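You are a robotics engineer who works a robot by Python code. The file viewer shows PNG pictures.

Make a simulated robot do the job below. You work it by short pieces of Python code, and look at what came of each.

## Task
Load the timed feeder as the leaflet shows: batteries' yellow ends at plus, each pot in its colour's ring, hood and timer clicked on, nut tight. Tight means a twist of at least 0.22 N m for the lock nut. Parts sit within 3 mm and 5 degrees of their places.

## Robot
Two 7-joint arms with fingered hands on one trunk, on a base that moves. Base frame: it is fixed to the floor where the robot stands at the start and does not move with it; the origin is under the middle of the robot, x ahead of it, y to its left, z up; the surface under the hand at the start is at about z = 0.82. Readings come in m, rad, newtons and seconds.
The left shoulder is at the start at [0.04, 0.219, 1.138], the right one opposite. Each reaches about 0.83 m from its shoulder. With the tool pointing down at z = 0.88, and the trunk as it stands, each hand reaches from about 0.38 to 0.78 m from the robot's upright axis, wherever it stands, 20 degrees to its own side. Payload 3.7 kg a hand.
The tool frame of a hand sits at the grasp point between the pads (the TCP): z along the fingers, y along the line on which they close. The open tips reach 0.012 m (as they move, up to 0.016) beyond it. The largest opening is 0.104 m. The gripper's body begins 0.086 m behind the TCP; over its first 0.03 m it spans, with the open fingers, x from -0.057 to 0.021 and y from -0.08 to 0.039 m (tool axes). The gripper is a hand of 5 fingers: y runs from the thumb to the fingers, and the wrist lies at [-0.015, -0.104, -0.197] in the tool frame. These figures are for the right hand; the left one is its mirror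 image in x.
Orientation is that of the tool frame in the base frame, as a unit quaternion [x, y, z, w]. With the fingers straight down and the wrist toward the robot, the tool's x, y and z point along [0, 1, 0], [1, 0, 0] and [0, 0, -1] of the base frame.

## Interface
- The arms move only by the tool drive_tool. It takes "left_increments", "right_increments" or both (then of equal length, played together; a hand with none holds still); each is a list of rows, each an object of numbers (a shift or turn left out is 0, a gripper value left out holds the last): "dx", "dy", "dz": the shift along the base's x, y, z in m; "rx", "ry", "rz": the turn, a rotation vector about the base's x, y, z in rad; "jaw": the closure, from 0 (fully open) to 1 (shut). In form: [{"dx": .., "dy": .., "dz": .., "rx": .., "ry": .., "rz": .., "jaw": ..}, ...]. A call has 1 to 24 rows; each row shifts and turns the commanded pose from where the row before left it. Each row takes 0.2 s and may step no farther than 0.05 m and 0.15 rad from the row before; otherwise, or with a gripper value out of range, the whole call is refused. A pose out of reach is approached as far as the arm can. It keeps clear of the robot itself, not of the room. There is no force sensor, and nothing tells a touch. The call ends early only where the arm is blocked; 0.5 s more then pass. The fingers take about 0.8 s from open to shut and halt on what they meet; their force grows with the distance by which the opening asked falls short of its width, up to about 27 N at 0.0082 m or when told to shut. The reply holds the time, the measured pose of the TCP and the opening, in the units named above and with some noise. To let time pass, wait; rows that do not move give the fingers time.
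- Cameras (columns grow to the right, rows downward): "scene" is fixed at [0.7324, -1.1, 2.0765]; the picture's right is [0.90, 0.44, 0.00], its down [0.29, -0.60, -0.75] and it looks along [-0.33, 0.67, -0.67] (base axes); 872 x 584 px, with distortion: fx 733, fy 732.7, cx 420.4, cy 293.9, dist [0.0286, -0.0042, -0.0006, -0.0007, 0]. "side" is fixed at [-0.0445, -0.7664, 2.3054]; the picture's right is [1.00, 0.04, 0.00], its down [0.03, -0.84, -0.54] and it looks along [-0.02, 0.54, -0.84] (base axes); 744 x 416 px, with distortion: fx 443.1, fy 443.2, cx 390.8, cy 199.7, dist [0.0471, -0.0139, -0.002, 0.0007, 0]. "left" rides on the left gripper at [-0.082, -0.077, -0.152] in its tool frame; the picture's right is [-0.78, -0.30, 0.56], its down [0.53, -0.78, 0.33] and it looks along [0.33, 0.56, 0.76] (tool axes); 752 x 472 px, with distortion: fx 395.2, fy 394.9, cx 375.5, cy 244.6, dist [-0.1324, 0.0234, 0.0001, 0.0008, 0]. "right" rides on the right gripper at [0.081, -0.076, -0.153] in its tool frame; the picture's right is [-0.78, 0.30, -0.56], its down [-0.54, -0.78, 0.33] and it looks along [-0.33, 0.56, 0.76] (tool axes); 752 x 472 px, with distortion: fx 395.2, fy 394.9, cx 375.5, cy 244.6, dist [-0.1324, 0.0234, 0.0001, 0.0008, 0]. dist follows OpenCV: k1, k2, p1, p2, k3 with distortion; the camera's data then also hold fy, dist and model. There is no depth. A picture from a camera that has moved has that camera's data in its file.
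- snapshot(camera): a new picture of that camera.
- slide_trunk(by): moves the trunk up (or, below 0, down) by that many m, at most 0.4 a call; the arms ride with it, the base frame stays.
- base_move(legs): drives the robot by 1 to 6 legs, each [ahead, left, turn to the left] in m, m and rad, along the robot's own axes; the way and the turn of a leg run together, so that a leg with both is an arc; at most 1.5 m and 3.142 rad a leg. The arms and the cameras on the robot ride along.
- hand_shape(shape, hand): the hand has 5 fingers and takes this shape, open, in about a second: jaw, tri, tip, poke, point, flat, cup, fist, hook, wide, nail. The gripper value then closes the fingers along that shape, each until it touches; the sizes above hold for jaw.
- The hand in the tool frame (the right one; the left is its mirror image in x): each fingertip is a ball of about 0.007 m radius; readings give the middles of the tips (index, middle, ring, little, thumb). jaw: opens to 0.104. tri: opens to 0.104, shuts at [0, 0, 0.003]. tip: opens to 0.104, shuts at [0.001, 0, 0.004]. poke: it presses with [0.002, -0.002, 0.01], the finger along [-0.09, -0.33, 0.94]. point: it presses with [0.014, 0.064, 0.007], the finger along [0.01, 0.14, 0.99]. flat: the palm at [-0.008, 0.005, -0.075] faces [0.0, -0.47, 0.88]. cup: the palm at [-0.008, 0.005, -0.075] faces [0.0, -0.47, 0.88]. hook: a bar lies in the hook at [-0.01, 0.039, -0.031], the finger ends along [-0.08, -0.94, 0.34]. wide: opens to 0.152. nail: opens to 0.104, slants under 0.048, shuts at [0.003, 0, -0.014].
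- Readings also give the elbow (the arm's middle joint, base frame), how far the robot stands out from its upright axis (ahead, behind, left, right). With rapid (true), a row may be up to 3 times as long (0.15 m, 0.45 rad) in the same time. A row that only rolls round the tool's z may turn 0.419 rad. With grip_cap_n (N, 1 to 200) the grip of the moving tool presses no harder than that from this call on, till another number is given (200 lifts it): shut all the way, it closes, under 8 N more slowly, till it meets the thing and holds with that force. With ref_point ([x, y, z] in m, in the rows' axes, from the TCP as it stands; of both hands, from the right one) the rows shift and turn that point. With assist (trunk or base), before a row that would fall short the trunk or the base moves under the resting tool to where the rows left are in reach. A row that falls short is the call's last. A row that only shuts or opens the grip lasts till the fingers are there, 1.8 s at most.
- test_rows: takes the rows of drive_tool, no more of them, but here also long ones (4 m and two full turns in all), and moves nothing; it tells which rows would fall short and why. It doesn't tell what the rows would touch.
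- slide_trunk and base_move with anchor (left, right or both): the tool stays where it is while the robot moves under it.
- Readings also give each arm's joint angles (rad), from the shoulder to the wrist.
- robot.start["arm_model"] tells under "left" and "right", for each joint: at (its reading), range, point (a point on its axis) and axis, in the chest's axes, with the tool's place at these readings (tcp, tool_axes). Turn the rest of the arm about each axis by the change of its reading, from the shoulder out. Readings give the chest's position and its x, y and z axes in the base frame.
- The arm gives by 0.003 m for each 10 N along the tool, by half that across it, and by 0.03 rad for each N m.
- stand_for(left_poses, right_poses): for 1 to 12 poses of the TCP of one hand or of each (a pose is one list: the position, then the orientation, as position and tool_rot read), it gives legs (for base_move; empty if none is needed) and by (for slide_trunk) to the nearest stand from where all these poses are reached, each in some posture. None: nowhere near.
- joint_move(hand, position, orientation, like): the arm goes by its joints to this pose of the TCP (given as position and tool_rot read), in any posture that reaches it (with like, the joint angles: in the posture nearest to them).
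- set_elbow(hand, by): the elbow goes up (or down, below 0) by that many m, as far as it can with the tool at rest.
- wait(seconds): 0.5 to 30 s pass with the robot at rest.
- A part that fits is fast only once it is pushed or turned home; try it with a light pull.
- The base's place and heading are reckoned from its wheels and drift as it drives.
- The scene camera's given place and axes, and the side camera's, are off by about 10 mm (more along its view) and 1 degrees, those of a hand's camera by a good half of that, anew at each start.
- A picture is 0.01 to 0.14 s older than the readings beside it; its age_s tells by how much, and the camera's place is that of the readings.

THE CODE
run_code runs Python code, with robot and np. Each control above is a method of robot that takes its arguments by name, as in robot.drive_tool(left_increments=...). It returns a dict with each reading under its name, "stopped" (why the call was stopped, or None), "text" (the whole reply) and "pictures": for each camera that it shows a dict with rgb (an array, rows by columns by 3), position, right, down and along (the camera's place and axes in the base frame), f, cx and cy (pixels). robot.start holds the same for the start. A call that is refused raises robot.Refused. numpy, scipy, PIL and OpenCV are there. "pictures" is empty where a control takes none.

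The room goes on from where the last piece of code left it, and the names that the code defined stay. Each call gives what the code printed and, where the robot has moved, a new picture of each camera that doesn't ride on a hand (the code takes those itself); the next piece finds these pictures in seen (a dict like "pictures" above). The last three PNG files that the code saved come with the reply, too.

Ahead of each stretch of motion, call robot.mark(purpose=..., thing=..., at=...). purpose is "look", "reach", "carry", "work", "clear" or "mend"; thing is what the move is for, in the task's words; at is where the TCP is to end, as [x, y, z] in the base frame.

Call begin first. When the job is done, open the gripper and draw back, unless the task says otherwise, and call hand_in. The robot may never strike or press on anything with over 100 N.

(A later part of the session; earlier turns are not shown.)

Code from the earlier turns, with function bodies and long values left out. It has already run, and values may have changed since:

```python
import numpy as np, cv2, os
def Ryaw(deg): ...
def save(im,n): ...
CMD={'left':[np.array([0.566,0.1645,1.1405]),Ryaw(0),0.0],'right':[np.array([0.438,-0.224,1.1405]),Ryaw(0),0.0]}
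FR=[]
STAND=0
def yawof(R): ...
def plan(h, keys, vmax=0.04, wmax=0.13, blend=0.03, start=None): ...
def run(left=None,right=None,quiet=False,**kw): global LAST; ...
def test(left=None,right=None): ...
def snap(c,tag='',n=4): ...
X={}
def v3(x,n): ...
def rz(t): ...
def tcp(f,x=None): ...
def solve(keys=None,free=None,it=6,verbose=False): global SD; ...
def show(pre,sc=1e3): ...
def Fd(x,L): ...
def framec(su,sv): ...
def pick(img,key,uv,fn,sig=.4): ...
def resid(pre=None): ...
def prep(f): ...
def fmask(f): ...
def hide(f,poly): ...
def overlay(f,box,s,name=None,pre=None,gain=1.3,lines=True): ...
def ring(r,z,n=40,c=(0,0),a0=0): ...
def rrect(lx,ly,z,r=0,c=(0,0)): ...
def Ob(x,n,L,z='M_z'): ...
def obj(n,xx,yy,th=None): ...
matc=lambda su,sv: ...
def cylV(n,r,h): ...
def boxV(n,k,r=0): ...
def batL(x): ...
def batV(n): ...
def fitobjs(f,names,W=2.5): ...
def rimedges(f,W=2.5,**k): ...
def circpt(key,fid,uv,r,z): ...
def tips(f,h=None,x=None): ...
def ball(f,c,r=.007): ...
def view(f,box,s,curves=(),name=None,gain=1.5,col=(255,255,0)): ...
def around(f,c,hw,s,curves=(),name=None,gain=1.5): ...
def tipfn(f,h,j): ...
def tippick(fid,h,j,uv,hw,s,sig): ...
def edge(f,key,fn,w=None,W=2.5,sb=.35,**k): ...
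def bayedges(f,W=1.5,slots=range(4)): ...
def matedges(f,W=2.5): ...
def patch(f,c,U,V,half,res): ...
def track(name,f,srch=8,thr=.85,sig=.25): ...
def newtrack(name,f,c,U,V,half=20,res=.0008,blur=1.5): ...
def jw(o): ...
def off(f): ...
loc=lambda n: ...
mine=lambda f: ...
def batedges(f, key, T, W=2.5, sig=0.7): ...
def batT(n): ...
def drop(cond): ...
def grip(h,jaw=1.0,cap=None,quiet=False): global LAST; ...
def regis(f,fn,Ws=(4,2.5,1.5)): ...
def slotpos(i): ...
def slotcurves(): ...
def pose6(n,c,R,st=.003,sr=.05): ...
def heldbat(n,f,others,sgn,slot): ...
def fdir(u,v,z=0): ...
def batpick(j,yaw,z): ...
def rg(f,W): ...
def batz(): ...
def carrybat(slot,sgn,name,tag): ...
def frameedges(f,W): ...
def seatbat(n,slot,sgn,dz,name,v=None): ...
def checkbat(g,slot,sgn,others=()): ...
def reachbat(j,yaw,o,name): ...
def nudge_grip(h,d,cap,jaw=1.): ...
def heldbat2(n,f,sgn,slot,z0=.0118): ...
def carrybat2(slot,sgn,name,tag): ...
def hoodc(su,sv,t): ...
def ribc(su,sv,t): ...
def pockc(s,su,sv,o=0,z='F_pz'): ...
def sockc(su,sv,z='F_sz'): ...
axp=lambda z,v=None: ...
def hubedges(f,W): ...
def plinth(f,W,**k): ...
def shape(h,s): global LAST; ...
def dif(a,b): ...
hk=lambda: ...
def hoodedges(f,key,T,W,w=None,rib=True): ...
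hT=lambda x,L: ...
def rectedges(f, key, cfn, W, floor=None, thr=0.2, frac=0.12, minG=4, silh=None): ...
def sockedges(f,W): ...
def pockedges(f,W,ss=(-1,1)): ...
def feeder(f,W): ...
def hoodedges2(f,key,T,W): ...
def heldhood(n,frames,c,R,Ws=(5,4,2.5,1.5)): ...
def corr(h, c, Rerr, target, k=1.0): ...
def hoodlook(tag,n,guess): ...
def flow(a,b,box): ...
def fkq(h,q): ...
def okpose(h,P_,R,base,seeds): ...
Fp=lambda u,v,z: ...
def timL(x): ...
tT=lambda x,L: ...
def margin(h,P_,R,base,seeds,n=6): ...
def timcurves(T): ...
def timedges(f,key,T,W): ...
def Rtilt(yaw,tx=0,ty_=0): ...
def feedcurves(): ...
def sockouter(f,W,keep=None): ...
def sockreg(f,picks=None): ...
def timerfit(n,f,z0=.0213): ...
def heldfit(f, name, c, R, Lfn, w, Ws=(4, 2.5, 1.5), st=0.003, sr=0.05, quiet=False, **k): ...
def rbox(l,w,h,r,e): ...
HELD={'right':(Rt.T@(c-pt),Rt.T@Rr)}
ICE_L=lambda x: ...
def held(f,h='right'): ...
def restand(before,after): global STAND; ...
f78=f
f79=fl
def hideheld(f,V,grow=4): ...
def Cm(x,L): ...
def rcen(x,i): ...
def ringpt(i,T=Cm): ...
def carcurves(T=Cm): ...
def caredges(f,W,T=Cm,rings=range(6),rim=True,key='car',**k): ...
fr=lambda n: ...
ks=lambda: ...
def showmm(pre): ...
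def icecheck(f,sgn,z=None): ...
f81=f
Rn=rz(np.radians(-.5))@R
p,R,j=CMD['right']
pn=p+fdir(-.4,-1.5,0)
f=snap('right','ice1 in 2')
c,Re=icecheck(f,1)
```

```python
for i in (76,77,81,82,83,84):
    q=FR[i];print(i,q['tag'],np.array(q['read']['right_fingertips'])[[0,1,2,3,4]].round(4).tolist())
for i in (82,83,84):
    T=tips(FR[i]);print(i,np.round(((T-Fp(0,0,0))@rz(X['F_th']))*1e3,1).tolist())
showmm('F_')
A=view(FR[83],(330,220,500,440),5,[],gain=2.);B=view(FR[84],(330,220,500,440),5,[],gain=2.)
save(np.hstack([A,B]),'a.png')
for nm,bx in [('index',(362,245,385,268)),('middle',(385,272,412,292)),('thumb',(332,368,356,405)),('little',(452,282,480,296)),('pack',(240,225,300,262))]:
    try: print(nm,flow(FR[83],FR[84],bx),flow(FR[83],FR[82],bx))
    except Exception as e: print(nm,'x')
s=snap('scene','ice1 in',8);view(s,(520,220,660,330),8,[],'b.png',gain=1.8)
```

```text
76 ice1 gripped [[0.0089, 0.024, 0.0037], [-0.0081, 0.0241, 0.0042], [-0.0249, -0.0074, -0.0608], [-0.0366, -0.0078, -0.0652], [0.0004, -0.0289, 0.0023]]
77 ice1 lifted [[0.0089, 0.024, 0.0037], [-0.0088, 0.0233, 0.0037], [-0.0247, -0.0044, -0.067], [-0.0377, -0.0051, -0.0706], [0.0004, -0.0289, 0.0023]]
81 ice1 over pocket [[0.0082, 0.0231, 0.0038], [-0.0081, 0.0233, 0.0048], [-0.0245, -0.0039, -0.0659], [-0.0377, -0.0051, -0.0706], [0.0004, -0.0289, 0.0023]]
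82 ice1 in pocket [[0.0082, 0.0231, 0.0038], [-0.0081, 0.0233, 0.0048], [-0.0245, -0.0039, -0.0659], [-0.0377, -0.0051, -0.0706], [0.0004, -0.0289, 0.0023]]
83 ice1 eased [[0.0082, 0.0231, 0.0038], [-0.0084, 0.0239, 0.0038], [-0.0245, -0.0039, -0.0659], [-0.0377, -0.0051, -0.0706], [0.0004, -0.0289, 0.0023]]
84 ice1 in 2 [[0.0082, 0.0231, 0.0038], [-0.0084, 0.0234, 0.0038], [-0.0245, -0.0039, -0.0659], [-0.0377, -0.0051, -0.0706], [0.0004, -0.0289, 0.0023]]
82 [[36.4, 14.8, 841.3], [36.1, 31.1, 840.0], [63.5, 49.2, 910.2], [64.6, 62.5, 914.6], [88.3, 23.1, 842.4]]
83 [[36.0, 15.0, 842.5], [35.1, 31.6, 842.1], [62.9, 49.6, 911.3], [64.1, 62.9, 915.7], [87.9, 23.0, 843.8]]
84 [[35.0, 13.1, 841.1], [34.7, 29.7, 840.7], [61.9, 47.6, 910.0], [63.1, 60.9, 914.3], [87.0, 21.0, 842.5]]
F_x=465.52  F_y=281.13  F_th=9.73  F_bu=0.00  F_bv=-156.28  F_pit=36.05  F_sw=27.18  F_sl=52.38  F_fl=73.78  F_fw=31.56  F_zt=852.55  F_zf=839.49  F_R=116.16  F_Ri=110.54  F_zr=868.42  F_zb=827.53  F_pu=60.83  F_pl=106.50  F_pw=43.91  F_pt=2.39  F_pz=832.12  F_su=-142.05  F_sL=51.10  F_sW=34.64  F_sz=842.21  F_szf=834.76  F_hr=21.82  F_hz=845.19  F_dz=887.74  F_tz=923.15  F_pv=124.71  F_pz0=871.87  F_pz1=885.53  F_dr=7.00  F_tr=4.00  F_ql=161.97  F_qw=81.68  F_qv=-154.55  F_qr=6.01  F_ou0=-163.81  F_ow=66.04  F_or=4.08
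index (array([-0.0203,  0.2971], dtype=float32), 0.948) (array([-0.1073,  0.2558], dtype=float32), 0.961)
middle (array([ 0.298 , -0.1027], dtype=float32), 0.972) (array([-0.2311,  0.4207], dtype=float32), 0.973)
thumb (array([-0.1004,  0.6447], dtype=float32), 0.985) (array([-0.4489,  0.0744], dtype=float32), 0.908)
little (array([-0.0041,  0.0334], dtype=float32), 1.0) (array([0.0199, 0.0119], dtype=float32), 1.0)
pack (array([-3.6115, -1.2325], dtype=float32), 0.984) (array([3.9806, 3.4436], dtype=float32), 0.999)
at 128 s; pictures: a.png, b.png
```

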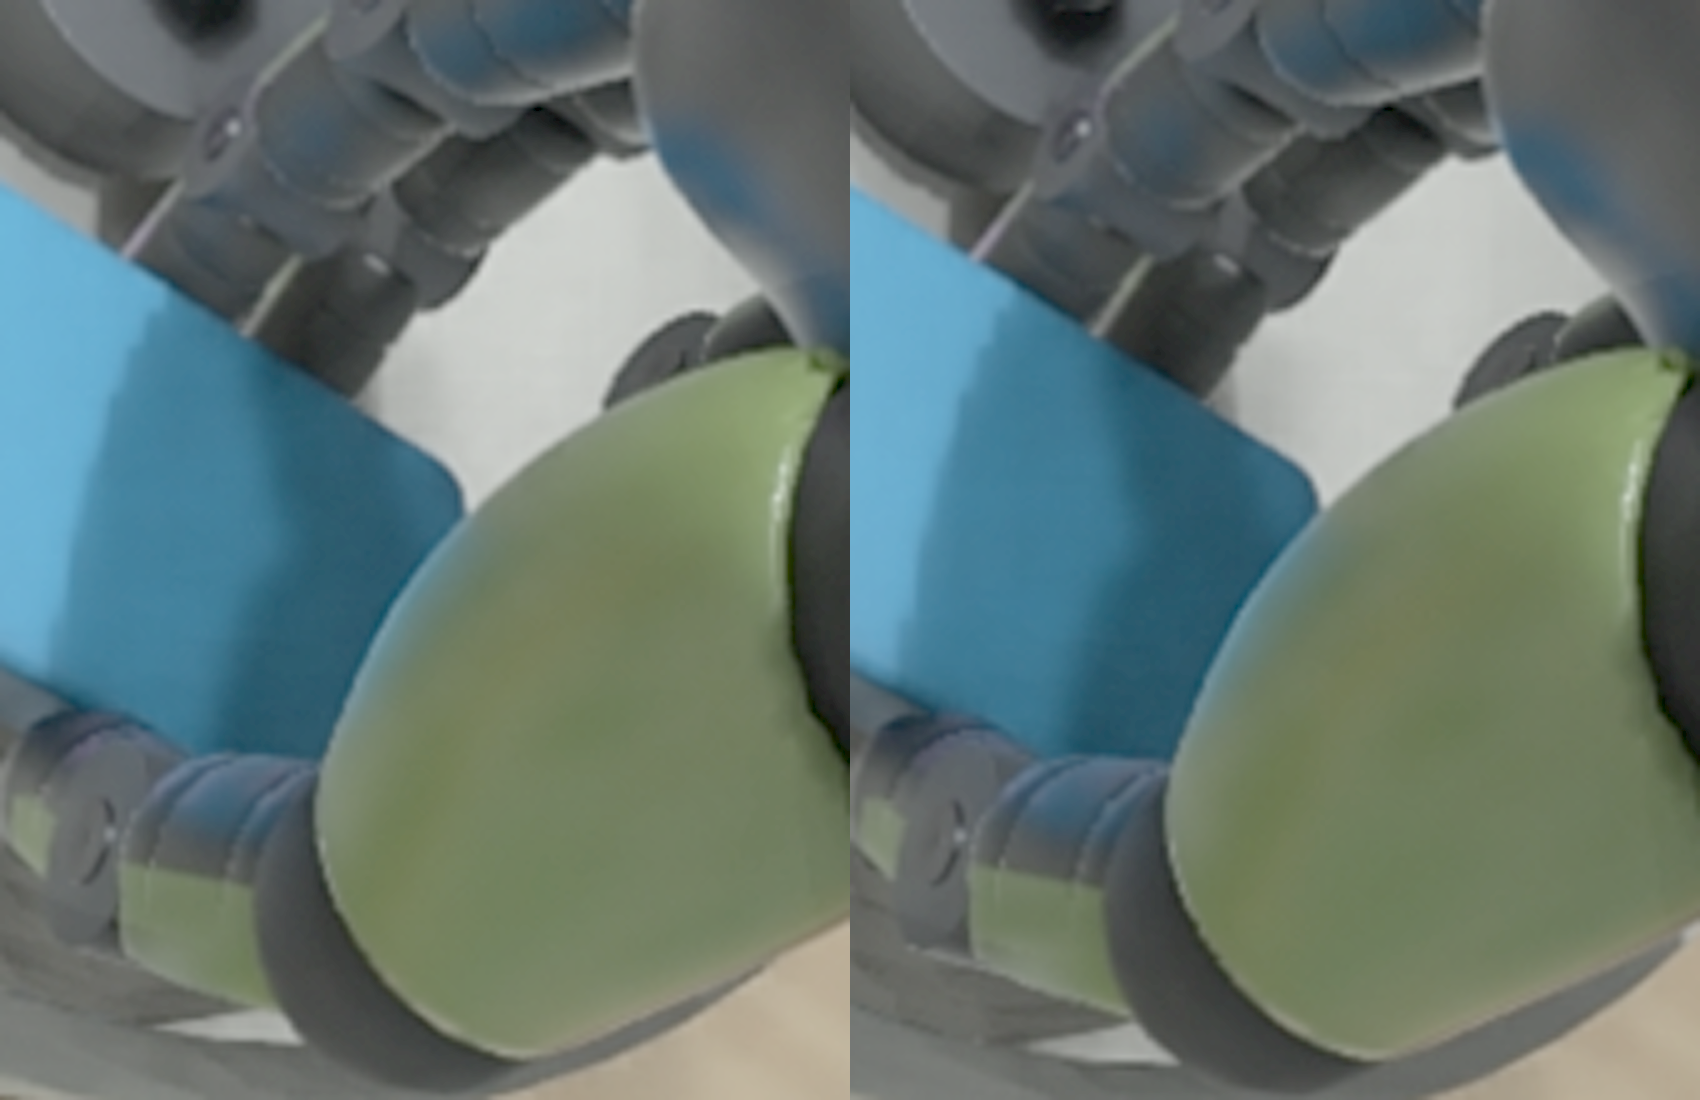

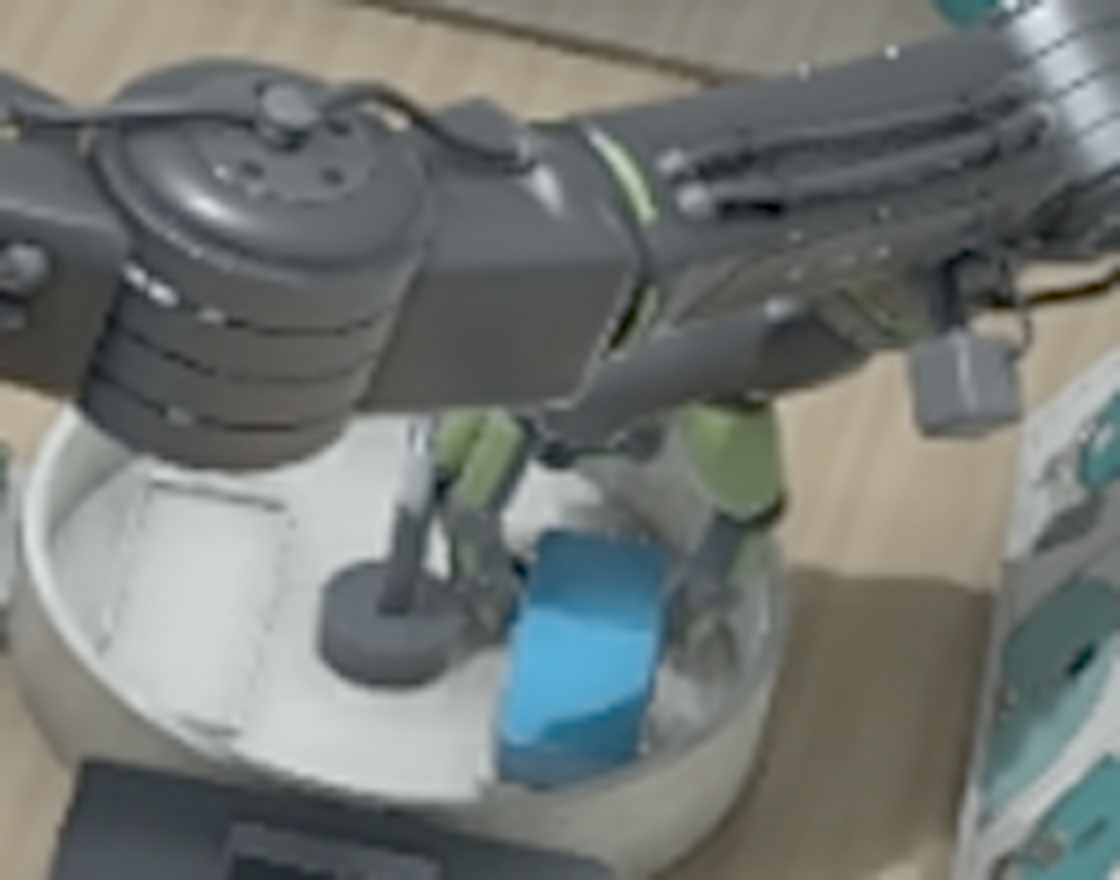

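```python
p,R,j=CMD['right']
robot.mark(purpose='clear',thing='ice pack',at=[0.518,0.320,0.95])
run(right=[(p+[0,0,.003],R,j)],quiet=True)
grip('right',jw(.047))
f=snap('right','ice1 released')
c,Rr=held(f)
m0=fmask(f).copy();hideheld(f,ICE_L(X)@Rr.T+c,8)
regis(f,lambda f,W:(rimedges(f,W),hubedges(f,W),pockedges(f,min(W,2))));f['mask']=m0
c,Rr=heldfit(f,'ice',Fp(X['F_pu'],0,X['F_zb']),rz(X['F_th']+np.pi/2),ICE_L,(-1,0,1),Ws=(5,3,2,1.5),st=.003,sr=.02)
print(np.round((c-Fp(X['F_pu'],0,X['F_zb']))@rz(X['F_th'])*1e3,1))
view(f,(170,180,470,450),4,feedcurves(),'a.png',gain=1.8)
```

```text
right pos [0.5181 0.321  0.8448] err mm [0.  0.7 2.1] rot err deg [-0.34  0.23  0.18] open 0.0472 q [1.398, 0.255, -1.548, 0.717, 1.929, -1.897, -2.3]
tips [0.0076, 0.0282, 0.0045] [-0.0086, 0.0312, 0.0043] [-0.001, -0.0323, 0.003]
86 ice1 released tcp [0.5193 0.3126 0.8448] yaw -170.19 tcp-cmd [-0.6  2.3  2. ] [-0.48  0.14  0.07] read-cmd [0.  0.7 2.1]
ice world [0.5265 0.2905 0.8294] rot change deg [-0.07  0.28  0.63] in tool [22.6 -3.3 16. ] sd [0.48 0.1  1.07] [0.48 1.11 0.21]
[ 0.9 -1.1  1.9]
at 130 s; pictures: scene, side, a.png
```

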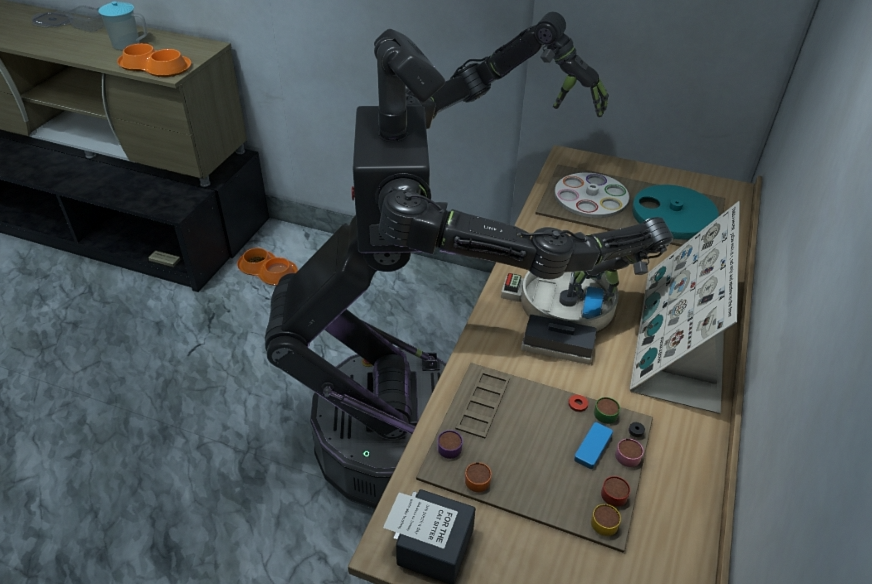

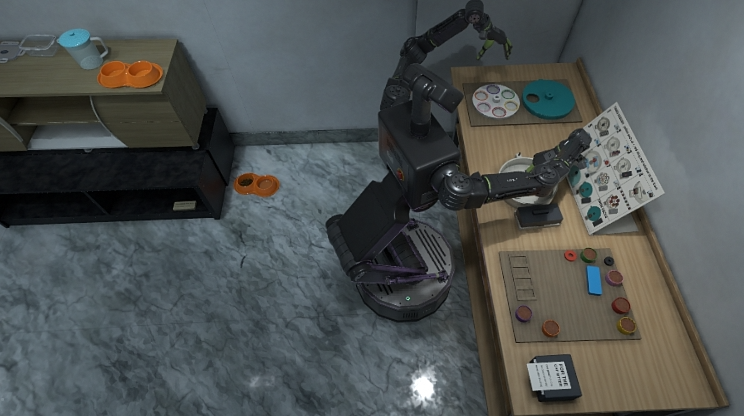

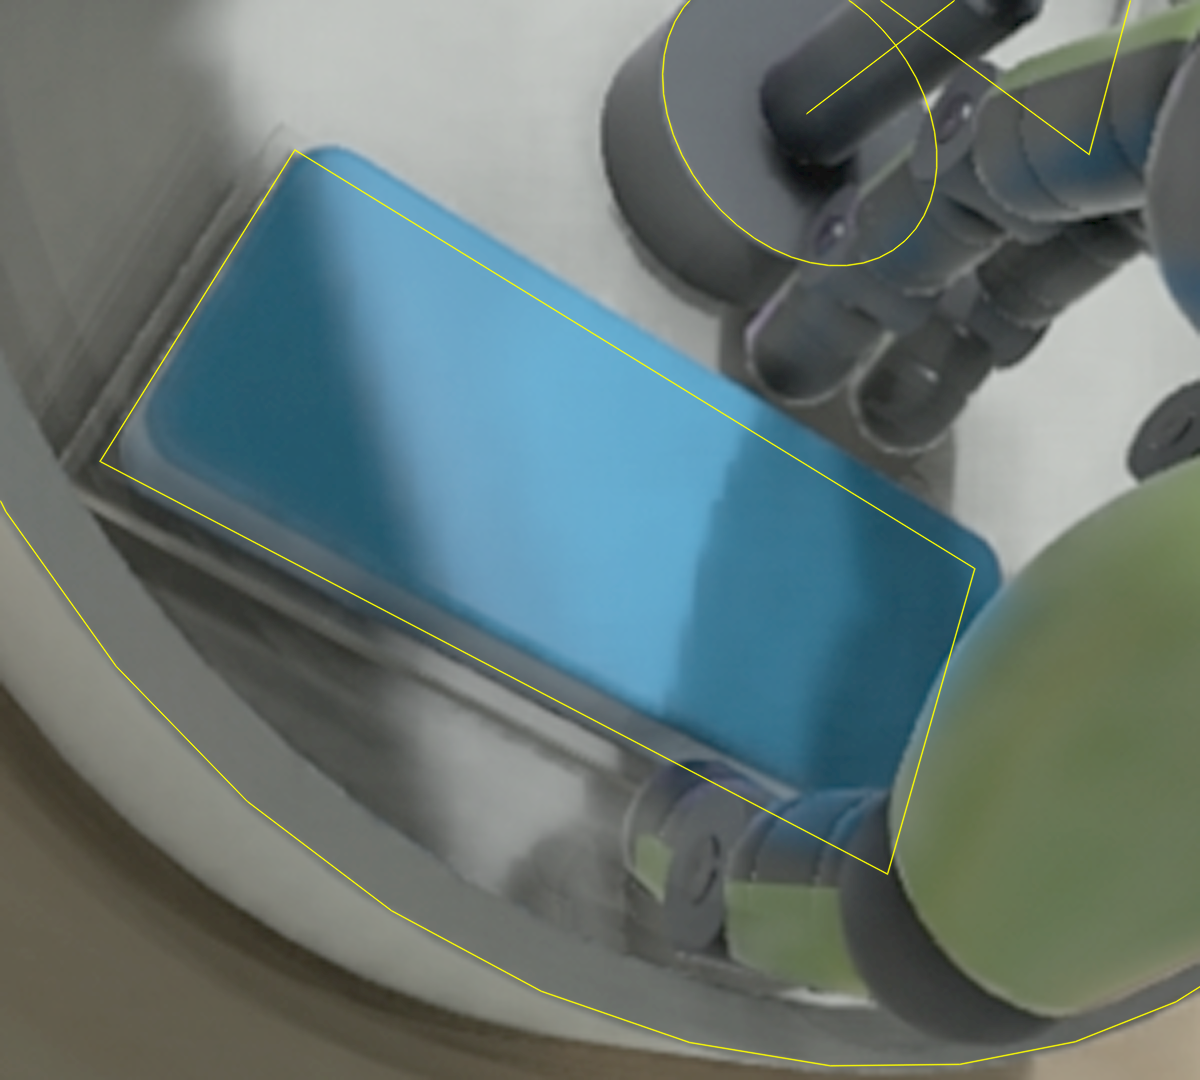

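```python
def W2C(P_,yaw=None,R=None):
    s=v3(X,f's{STAND}_');Rs=rz(s[2]);R=Ryaw(yaw) if R is None else R
    return Rs.T@(np.array(P_,float)-[s[0],s[1],0]),Rs.T@R
def K(P_,yaw=None,jaw=None,v=None,R=None):
    p,R=W2C(P_,yaw,R);return (p,R,jaw) if v is None else (p,R,jaw,v)
th=X['ice2_th'];yw=np.degrees(th)-90
g2=np.array([X['ice2_x'],X['ice2_y'],0])-0.024*np.array([np.cos(th),np.sin(th),0]);print(g2,yw)
p,R,j=CMD['right']
pl=plan('right',[(p+[0,0,.03],None,None,.015),(p+[0,0,.085],None,None,.035),K((0.53,0.26,0.955),165),K((0.585,0.06,0.955),85,jw(.055)),K((g2[0]-.008,g2[1]+.025,0.935),yw+8),K((g2[0],g2[1],0.905),yw,None,.03),K((g2[0],g2[1],0.875),yw,None,.02)],wmax=.145)
for q in pl: print(np.round(q[0],3),round(yawof(q[1]),1))
test(right=pl)
```

```text
[ 0.648  -0.1469  0.    ] -6.726923709658649
[0.518 0.32  0.847] -169.6
[0.518 0.32  0.861] -169.6
[0.518 0.32  0.881] -169.6
[0.518 0.319 0.912] -170.1
[0.52  0.31  0.933] -174.6
[0.524 0.294 0.942] 177.3
[0.527 0.277 0.951] 169.1
[0.532 0.258 0.955] 160.9
[0.538 0.238 0.955] 152.7
[0.544 0.217 0.955] 144.4
[0.55  0.197 0.955] 136.2
[0.556 0.176 0.955] 128.0
[0.562 0.156 0.955] 119.8
[0.567 0.135 0.955] 111.6
[0.573 0.115 0.955] 103.3
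[0.579 0.094 0.955] 95.1
[0.585 0.074 0.955] 86.9
[0.591 0.056 0.953] 78.7
[0.596 0.038 0.951] 70.5
[0.602 0.02  0.949] 62.2
[0.608 0.002 0.947] 54.0
[ 0.613 -0.016  0.945] 45.8
[ 0.619 -0.033  0.944] 37.6
[ 0.624 -0.051  0.942] 29.4
[ 0.63  -0.069  0.94 ] 21.1
[ 0.635 -0.087  0.938] 12.9
[ 0.641 -0.105  0.934] 4.9
[ 0.647 -0.123  0.92 ] -2.0
[ 0.651 -0.134  0.899] -5.6
[ 0.651 -0.136  0.881] -6.1
[ 0.651 -0.136  0.875] -6.1
31 rows: every row is in reach
right fingertips at the last pose, as now bent (base frame): [[0.68, -0.131, 0.872], [0.68, -0.148, 0.872], [0.642, -0.16, 0.934], [0.639, -0.172, 0.938], [0.619, -0.132, 0.873]]
at 130 s; pictures: scene, side
```

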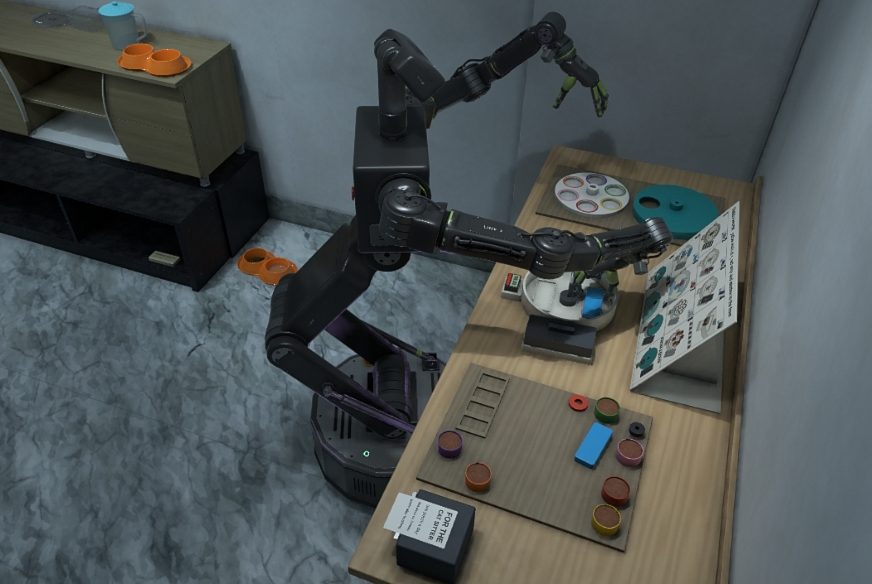

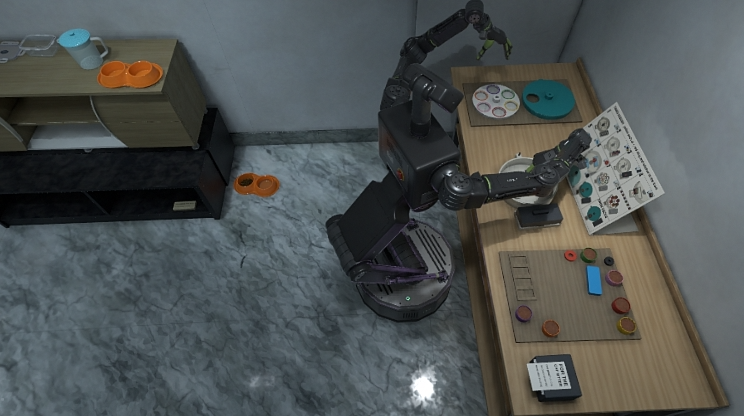

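```python
robot.mark(purpose='reach',thing='ice pack',at=[0.651,-0.136,0.845])
r=run(right=pl[:24]);fw=snap('right','way to ice2')
if not r['stopped']:
    r=run(right=pl[24:]);f=snap('right','ice2 hover')
    regis(f,lambda f,W:fitobjs(f,['ice2','green','pink','nut','wash'],W),Ws=(6,3,2))
    overlay(f,(0,0,752,472),2,'r.png')
    view(fw,(0,0,752,472),2,[],'a.png')
s=snap('scene','ice1 placed',8);view(s,(500,235,640,345),8,[],'b.png',gain=1.5)
```

```text
t 136.1 rows 24
right pos [ 0.6231 -0.0518  0.9419] err mm [-1.2 -0.7  0.3] rot err deg [ 0.31  0.08 -0.04] open 0.0542 q [1.454, 1.681, -1.456, 1.723, 1.557, -0.92, 0.049]
t 138.0 rows 7
right pos [ 0.6509 -0.1354  0.8732] err mm [-0.3  0.1 -1.8] rot err deg [-0.    0.   -0.07] open 0.054 q [1.41, 1.669, -1.637, 1.637, 1.11, -0.838, 0.803]
88 ice2 hover tcp [ 0.6493 -0.1434  0.8738] yaw -6.52 tcp-cmd [ 1.3  3.5 -1.2] [0.19 0.02 0.21] read-cmd [-0.3  0.1 -1.8]
Traceback (most recent call last):
  File "code6", line 30, in draw
    uv=(proj(p,c)-[x0,y0]+.5)*s-.5
        ~~~~^^^^^
  File "code2", line 10, in proj
    uv,_=cv2.projectPoints(Xc.reshape(-1,1,3),np.zeros(3),np.zeros(3),K(p),np.array(p['dist'],float))
                                                                      ~^^^
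  File "code95", line 5, in K
    p,R=W2C(P_,yaw,R);return (p,R,jaw) if v is None else (p,R,jaw,v)
        ~~~^^^^^^^^^^
  File "code95", line 3, in W2C
    return Rs.T@(np.array(P_,float)-[s[0],s[1],0]),Rs.T@R
                 ~~~~~~~~^^^^^^^^^^
TypeError: float() argument must be a string or a real number, not 'dict'
at 138 s; pictures: scene, side
```

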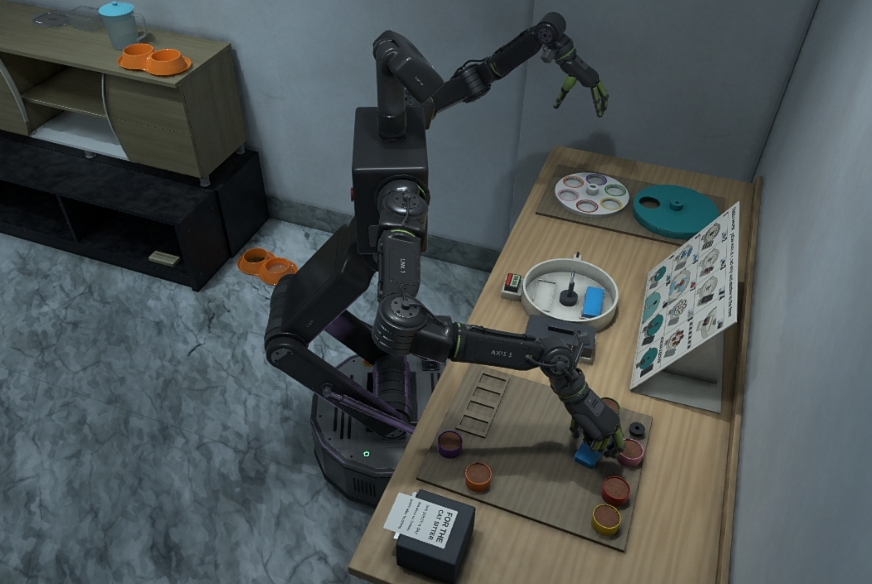

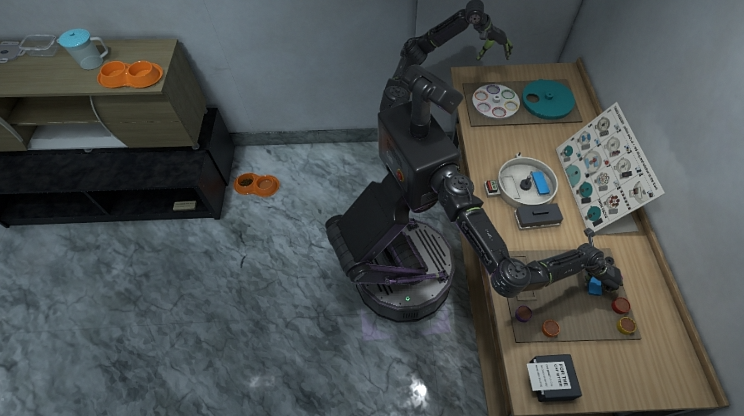

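```python
KW=K
print([k for k in f if k not in('rgb',)])
def K(p): return np.array([[p['f'],0,p['cx']],[0,p.get('fy',p['f']),p['cy']],[0,0,1.]])
fr=lambda n:n.startswith(('s1_','f78_','f79_','f81_','f88_','f87_'))
fitobjs(fw,['ice2','green','pink','nut','wash'],4)
for W in (3,2):
    fitobjs(fw,['ice2','green','pink','nut','wash'],W);fitobjs(f,['ice2','green','pink','nut','wash'],W)
    solve([k for q in (f78,f79,f81,f,fw) for k in mine(q) if k[1][0]!='H'],fr,4);show('s1_')
off(fw);off(f)
overlay(f,(0,0,752,472),2,'r.png')
overlay(fw,(0,0,752,472),2,'a.png')
s=snap('scene','ice1 placed',8);view(s,(500,235,640,345),8,[],'b.png',gain=1.5)
```

```text
['position', 'right', 'down', 'along', 'f', 'cx', 'cy', 'fy', 'dist', 'model', 'age_s', 'cam', 'tag', 'stand', 'id', 'read', 'cmd', 'R0', 'Rt0', 'pt0', 'mask']
s1_0=-0.63±0.45  s1_1=-4.29±0.60  s1_2=-7.94±0.86
s1_0=-0.53±0.45  s1_1=-4.40±0.60  s1_2=-7.63±0.85
87 way to ice2 tcp [ 0.6221 -0.0611  0.9427] yaw 28.91 tcp-cmd [-1.2 -0.8  1.1] [ 0.33  0.07 -0.01] read-cmd [-1.2 -0.6  0.3]
88 ice2 hover tcp [ 0.6493 -0.1434  0.8738] yaw -6.50 tcp-cmd [-0.4  1.5 -1.2] [0.21 0.02 0.03] read-cmd [-0.3  0.1 -1.8]
at 138 s; pictures: r.png, a.png, b.png
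```

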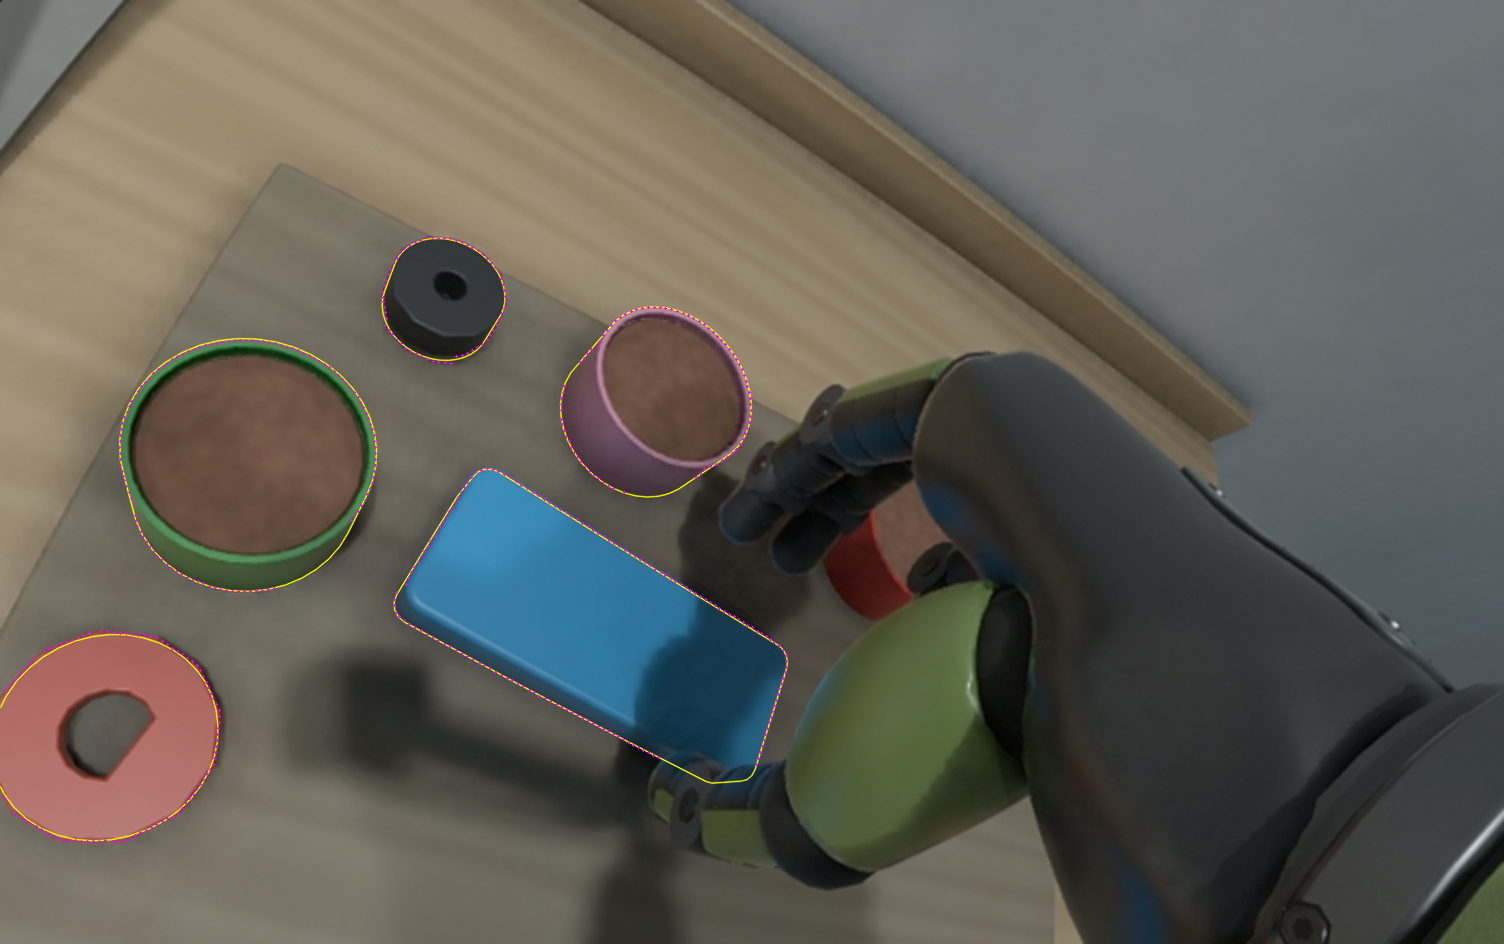

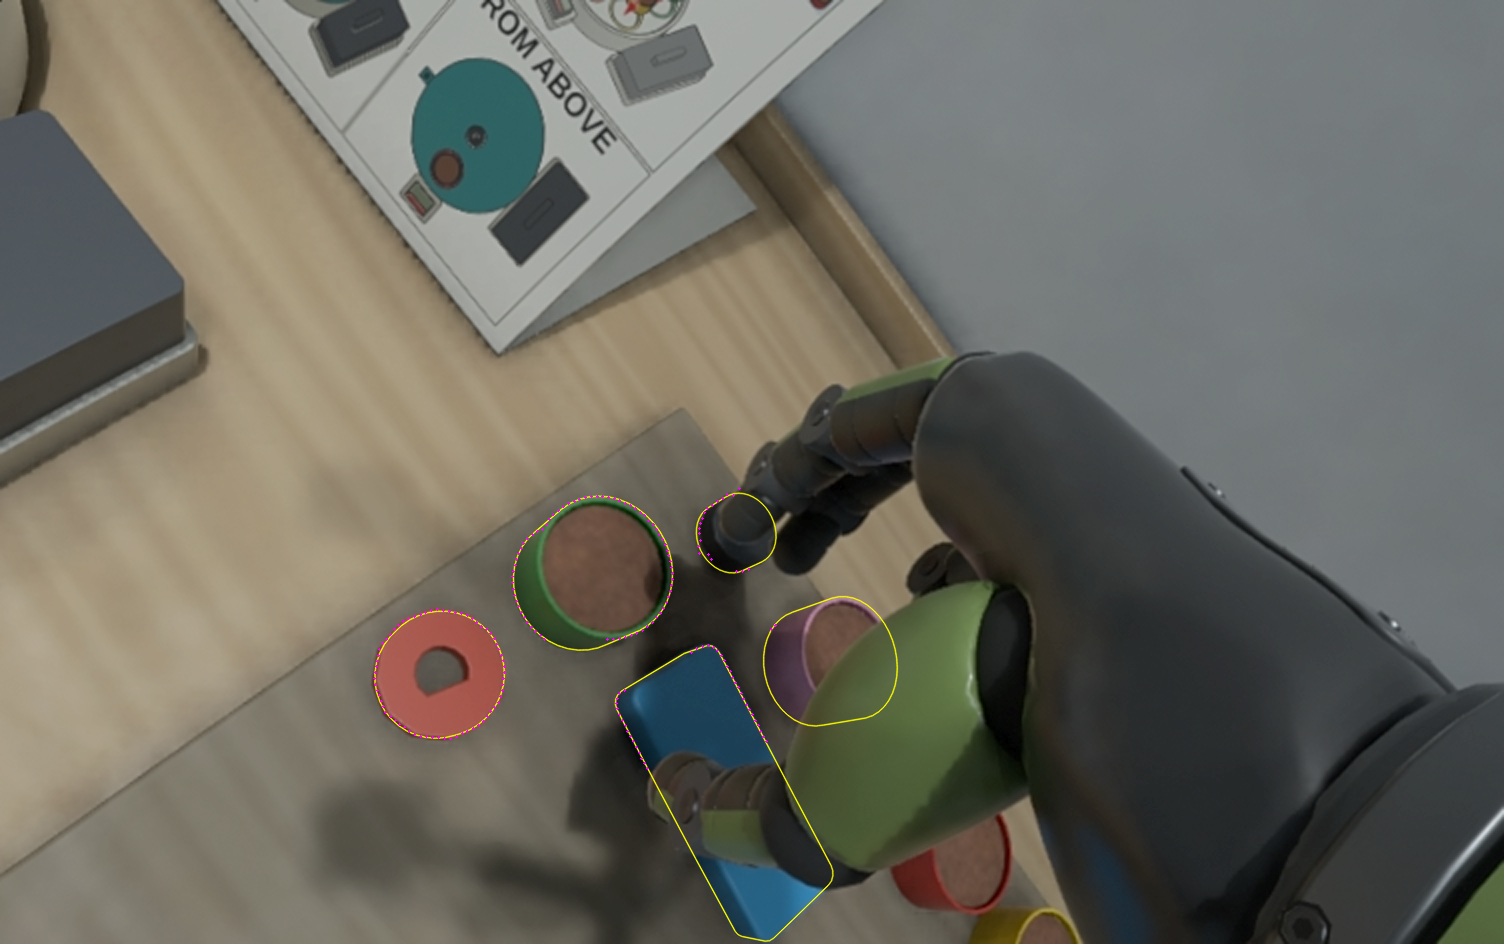

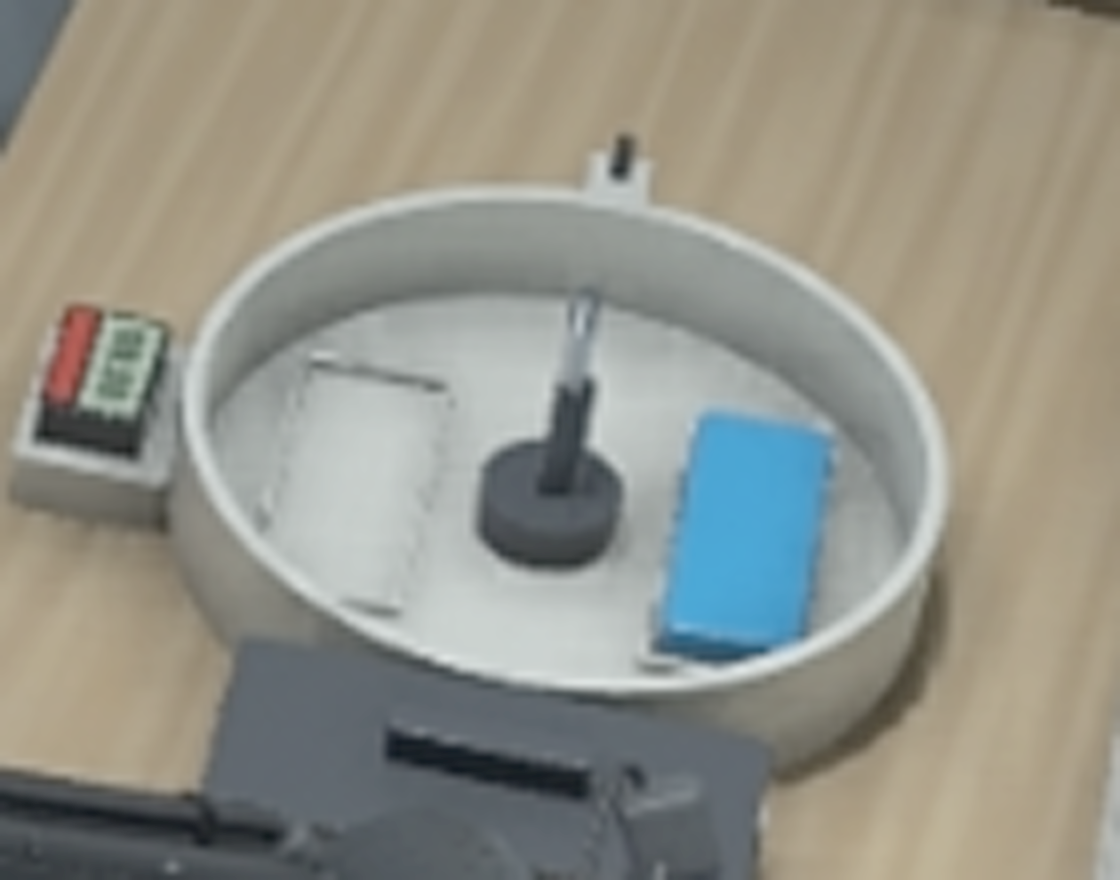

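```python
f87,f88=fw,f
def toworld(h,f,target,yaw=None,R=None):
    # command that takes the measured TCP of frame f to the world target
    pt,Rt=tcp(f)
    Rg=Rt if (yaw is None and R is None) else (Ryaw(yaw) if R is None else R)
    return corr(h,pt,Rt@Rg.T,np.array(target,float))
tg=g2+Ryaw(yw)@[0,.0018,0]+[0,0,.8456]
pn,Rn=toworld('right',f,tg,yw)
r=run(right=plan('right',[(pn,Rn,None,.014)]))
f=snap('right','ice2 down')
regis(f,lambda f,W:fitobjs(f,['ice2','green','pink','nut','wash'],W),Ws=(4,3,2))
print(tips(f)[[0,1,4]])
```

```text
t 139.1 rows 4
right pos [ 0.65   -0.1397  0.8486] err mm [-1.8 -0.5  1.8] rot err deg [0.21 0.02 0.16] open 0.054 q [1.365, 1.651, -1.679, 1.607, 1.084, -0.754, 0.843]
90 ice2 down tcp [ 0.6492 -0.1478  0.8477] yaw -6.47 tcp-cmd [-1.   0.8  0.9] [0.49 0.13 0.28] read-cmd [-1.8 -0.5  1.8]
[[ 0.6837 -0.144   0.8435]
 [ 0.6833 -0.1606  0.8436]
 [ 0.6147 -0.1449  0.8448]]
at 139 s; pictures: scene, side
```

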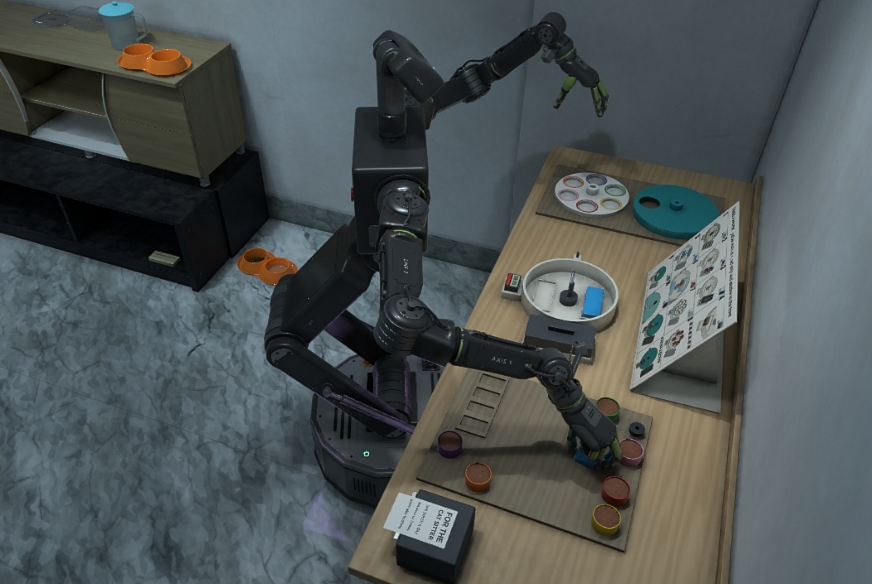

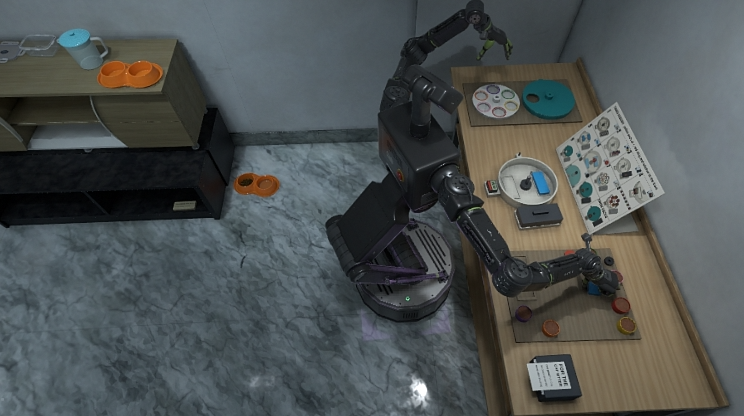

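```python
f90=f
nudge_grip('right',np.array([0.0004,0.0004,-0.002]),15)
f=snap('right','ice2 gripped')
regis(f,lambda f,W:fitobjs(f,['green','pink','nut','wash'],W),Ws=(3,2))
c,Rr=heldfit(f,'ice',np.array([X['ice2_x'],X['ice2_y'],X['M_z']]),rz(X['ice2_th']),ICE_L,(-1,0,1),Ws=(4,2,1.5),st=.0015,sr=.01)
pt,Rt=tcp(f);HELD['right']=(Rt.T@(c-pt),Rt.T@Rr);print(tips(f)[[0,1,4]])
Rg=rz(X['F_th']+np.pi/2)
pn,Rn=corr('right',c,Rr@Rg.T,Fp(-X['F_pu'],0,0.840))
p,R,j=CMD['right']
pl=plan('right',[(p+[0,0,.025],None,None,.015),(p+[-.02,.03,.085],None,None,.035),((pn[0]+.03,pn[1]-.10,0.95),Rn,None,.048),(pn+[0,0,.07],Rn,None,.035),(pn,Rn,None,.02)])
for q in pl: print(np.round(q[0],3),round(yawof(q[1]),1))
test(right=pl)
```

```text
t 141.0 rows 3
right pos [ 0.6509 -0.1402  0.8465] err mm [-1.3 -1.4  1.7] rot err deg [0.21 0.02 0.16] open 0.0357 q [1.361, 1.646, -1.681, 1.6, 1.082, -0.749, 0.845]
tips [[0.0087, 0.0242, 0.004], [-0.0075, 0.0241, 0.0041], [-0.0005, -0.0283, 0.0029]]
91 ice2 gripped tcp [ 0.6503 -0.1481  0.8465] yaw -6.39 tcp-cmd [-0.2  0.1  1.6] [0.33 0.36 0.37] read-cmd [-1.3 -1.4  1.7]
ice world [ 0.6512 -0.1231  0.8316] rot change deg [-0.38  0.05  0.58] in tool [24.9 -1.8 14.9] sd [0.35 0.17 0.85] [0.35 0.57 0.15]
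[[ 0.6753 -0.1421  0.8423]
 [ 0.6734 -0.1582  0.8422]
 [ 0.6221 -0.1454  0.8437]]
[ 0.652 -0.139  0.849] -6.3
[ 0.652 -0.138  0.863] -6.3
[ 0.647 -0.131  0.885] -6.3
[ 0.637 -0.116  0.913] -6.3
[ 0.619 -0.091  0.93 ] -5.2
[ 0.592 -0.054  0.934] -3.0
[ 0.564 -0.016  0.937] -0.7
[0.537 0.022 0.94 ] 1.6
[0.509 0.06  0.943] 3.9
[0.481 0.098 0.946] 6.2
[0.454 0.136 0.948] 8.4
[0.436 0.17  0.945] 9.5
[0.426 0.202 0.937] 9.6
[0.416 0.234 0.928] 9.6
[0.411 0.252 0.915] 9.6
[0.41  0.254 0.896] 9.6
[0.41  0.254 0.877] 9.6
[0.41  0.254 0.859] 9.6
[0.41  0.254 0.853] 9.6
19 rows: right hand would fall short: row 11 (row 11: joint 4 at its end (1 is at the shoulder); short by 0.006 m and 0.0 rad; another posture of the arm reaches the last pose; with assist the robot looks for a place from which the rows are in reach)
right fingertips at the last pose, as now bent (base frame): [[0.432, 0.267, 0.85], [0.435, 0.25, 0.85], [0.407, 0.228, 0.914], [0.408, 0.217, 0.92], [0.383, 0.249, 0.851]]
at 141 s; pictures: scene, side
```

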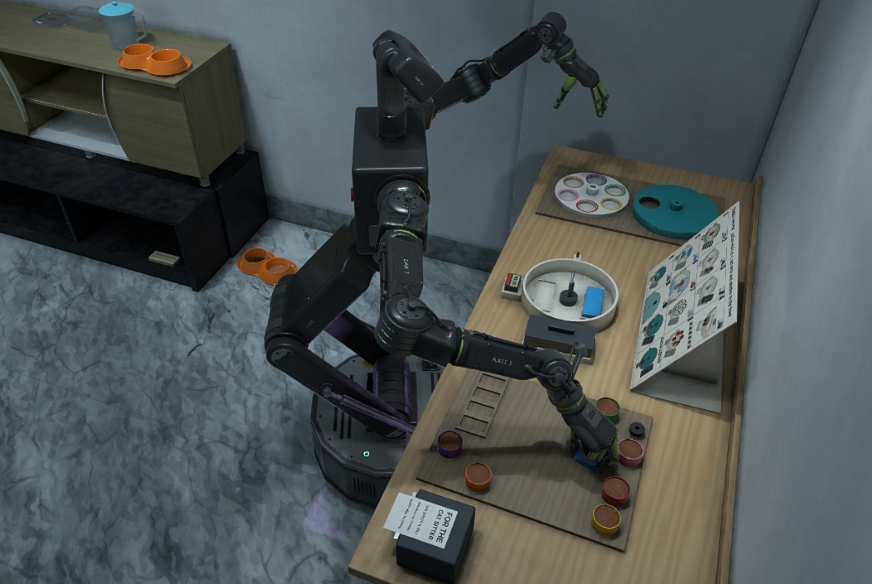

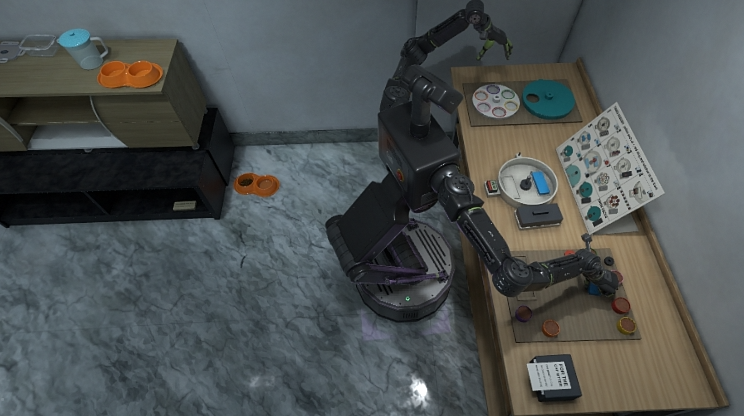

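```python
pl=plan('right',[(p+[0,0,.025],None,None,.015),(p+[-.015,.03,.09],None,None,.035),((0.535,0.10,0.958),None,None,.048),((0.465,0.215,0.96),Rn,None,.045),(pn+[0.002,-.002,.10],Rn,None,.035),(pn+[0,0,.05],Rn,None,.03),(pn,Rn,None,.02)])
for q in pl: print(np.round(q[0],3),round(yawof(q[1]),1))
test(right=pl)
```

```text
[ 0.652 -0.139  0.849] -6.3
[ 0.652 -0.138  0.862] -6.3
[ 0.649 -0.132  0.884] -6.3
[ 0.642 -0.119  0.913] -6.3
[ 0.63  -0.095  0.934] -6.3
[ 0.611 -0.056  0.941] -6.3
[ 0.591 -0.015  0.945] -6.3
[0.571 0.026 0.95 ] -6.3
[0.551 0.067 0.954] -6.3
[0.53  0.107 0.958] -4.7
[0.508 0.144 0.959] -0.2
[0.486 0.181 0.959] 4.9
[0.462 0.214 0.959] 8.7
[0.436 0.236 0.956] 9.6
[0.416 0.25  0.945] 9.6
[0.411 0.253 0.92 ] 9.6
[0.41  0.254 0.896] 9.6
[0.41  0.254 0.876] 9.6
[0.41  0.254 0.859] 9.6
[0.41  0.254 0.853] 9.6
20 rows: every row is in reach
right fingertips at the last pose, as now bent (base frame): [[0.432, 0.266, 0.85], [0.435, 0.25, 0.85], [0.407, 0.227, 0.914], [0.408, 0.216, 0.92], [0.382, 0.249, 0.851]]
at 141 s; pictures: scene, side
```

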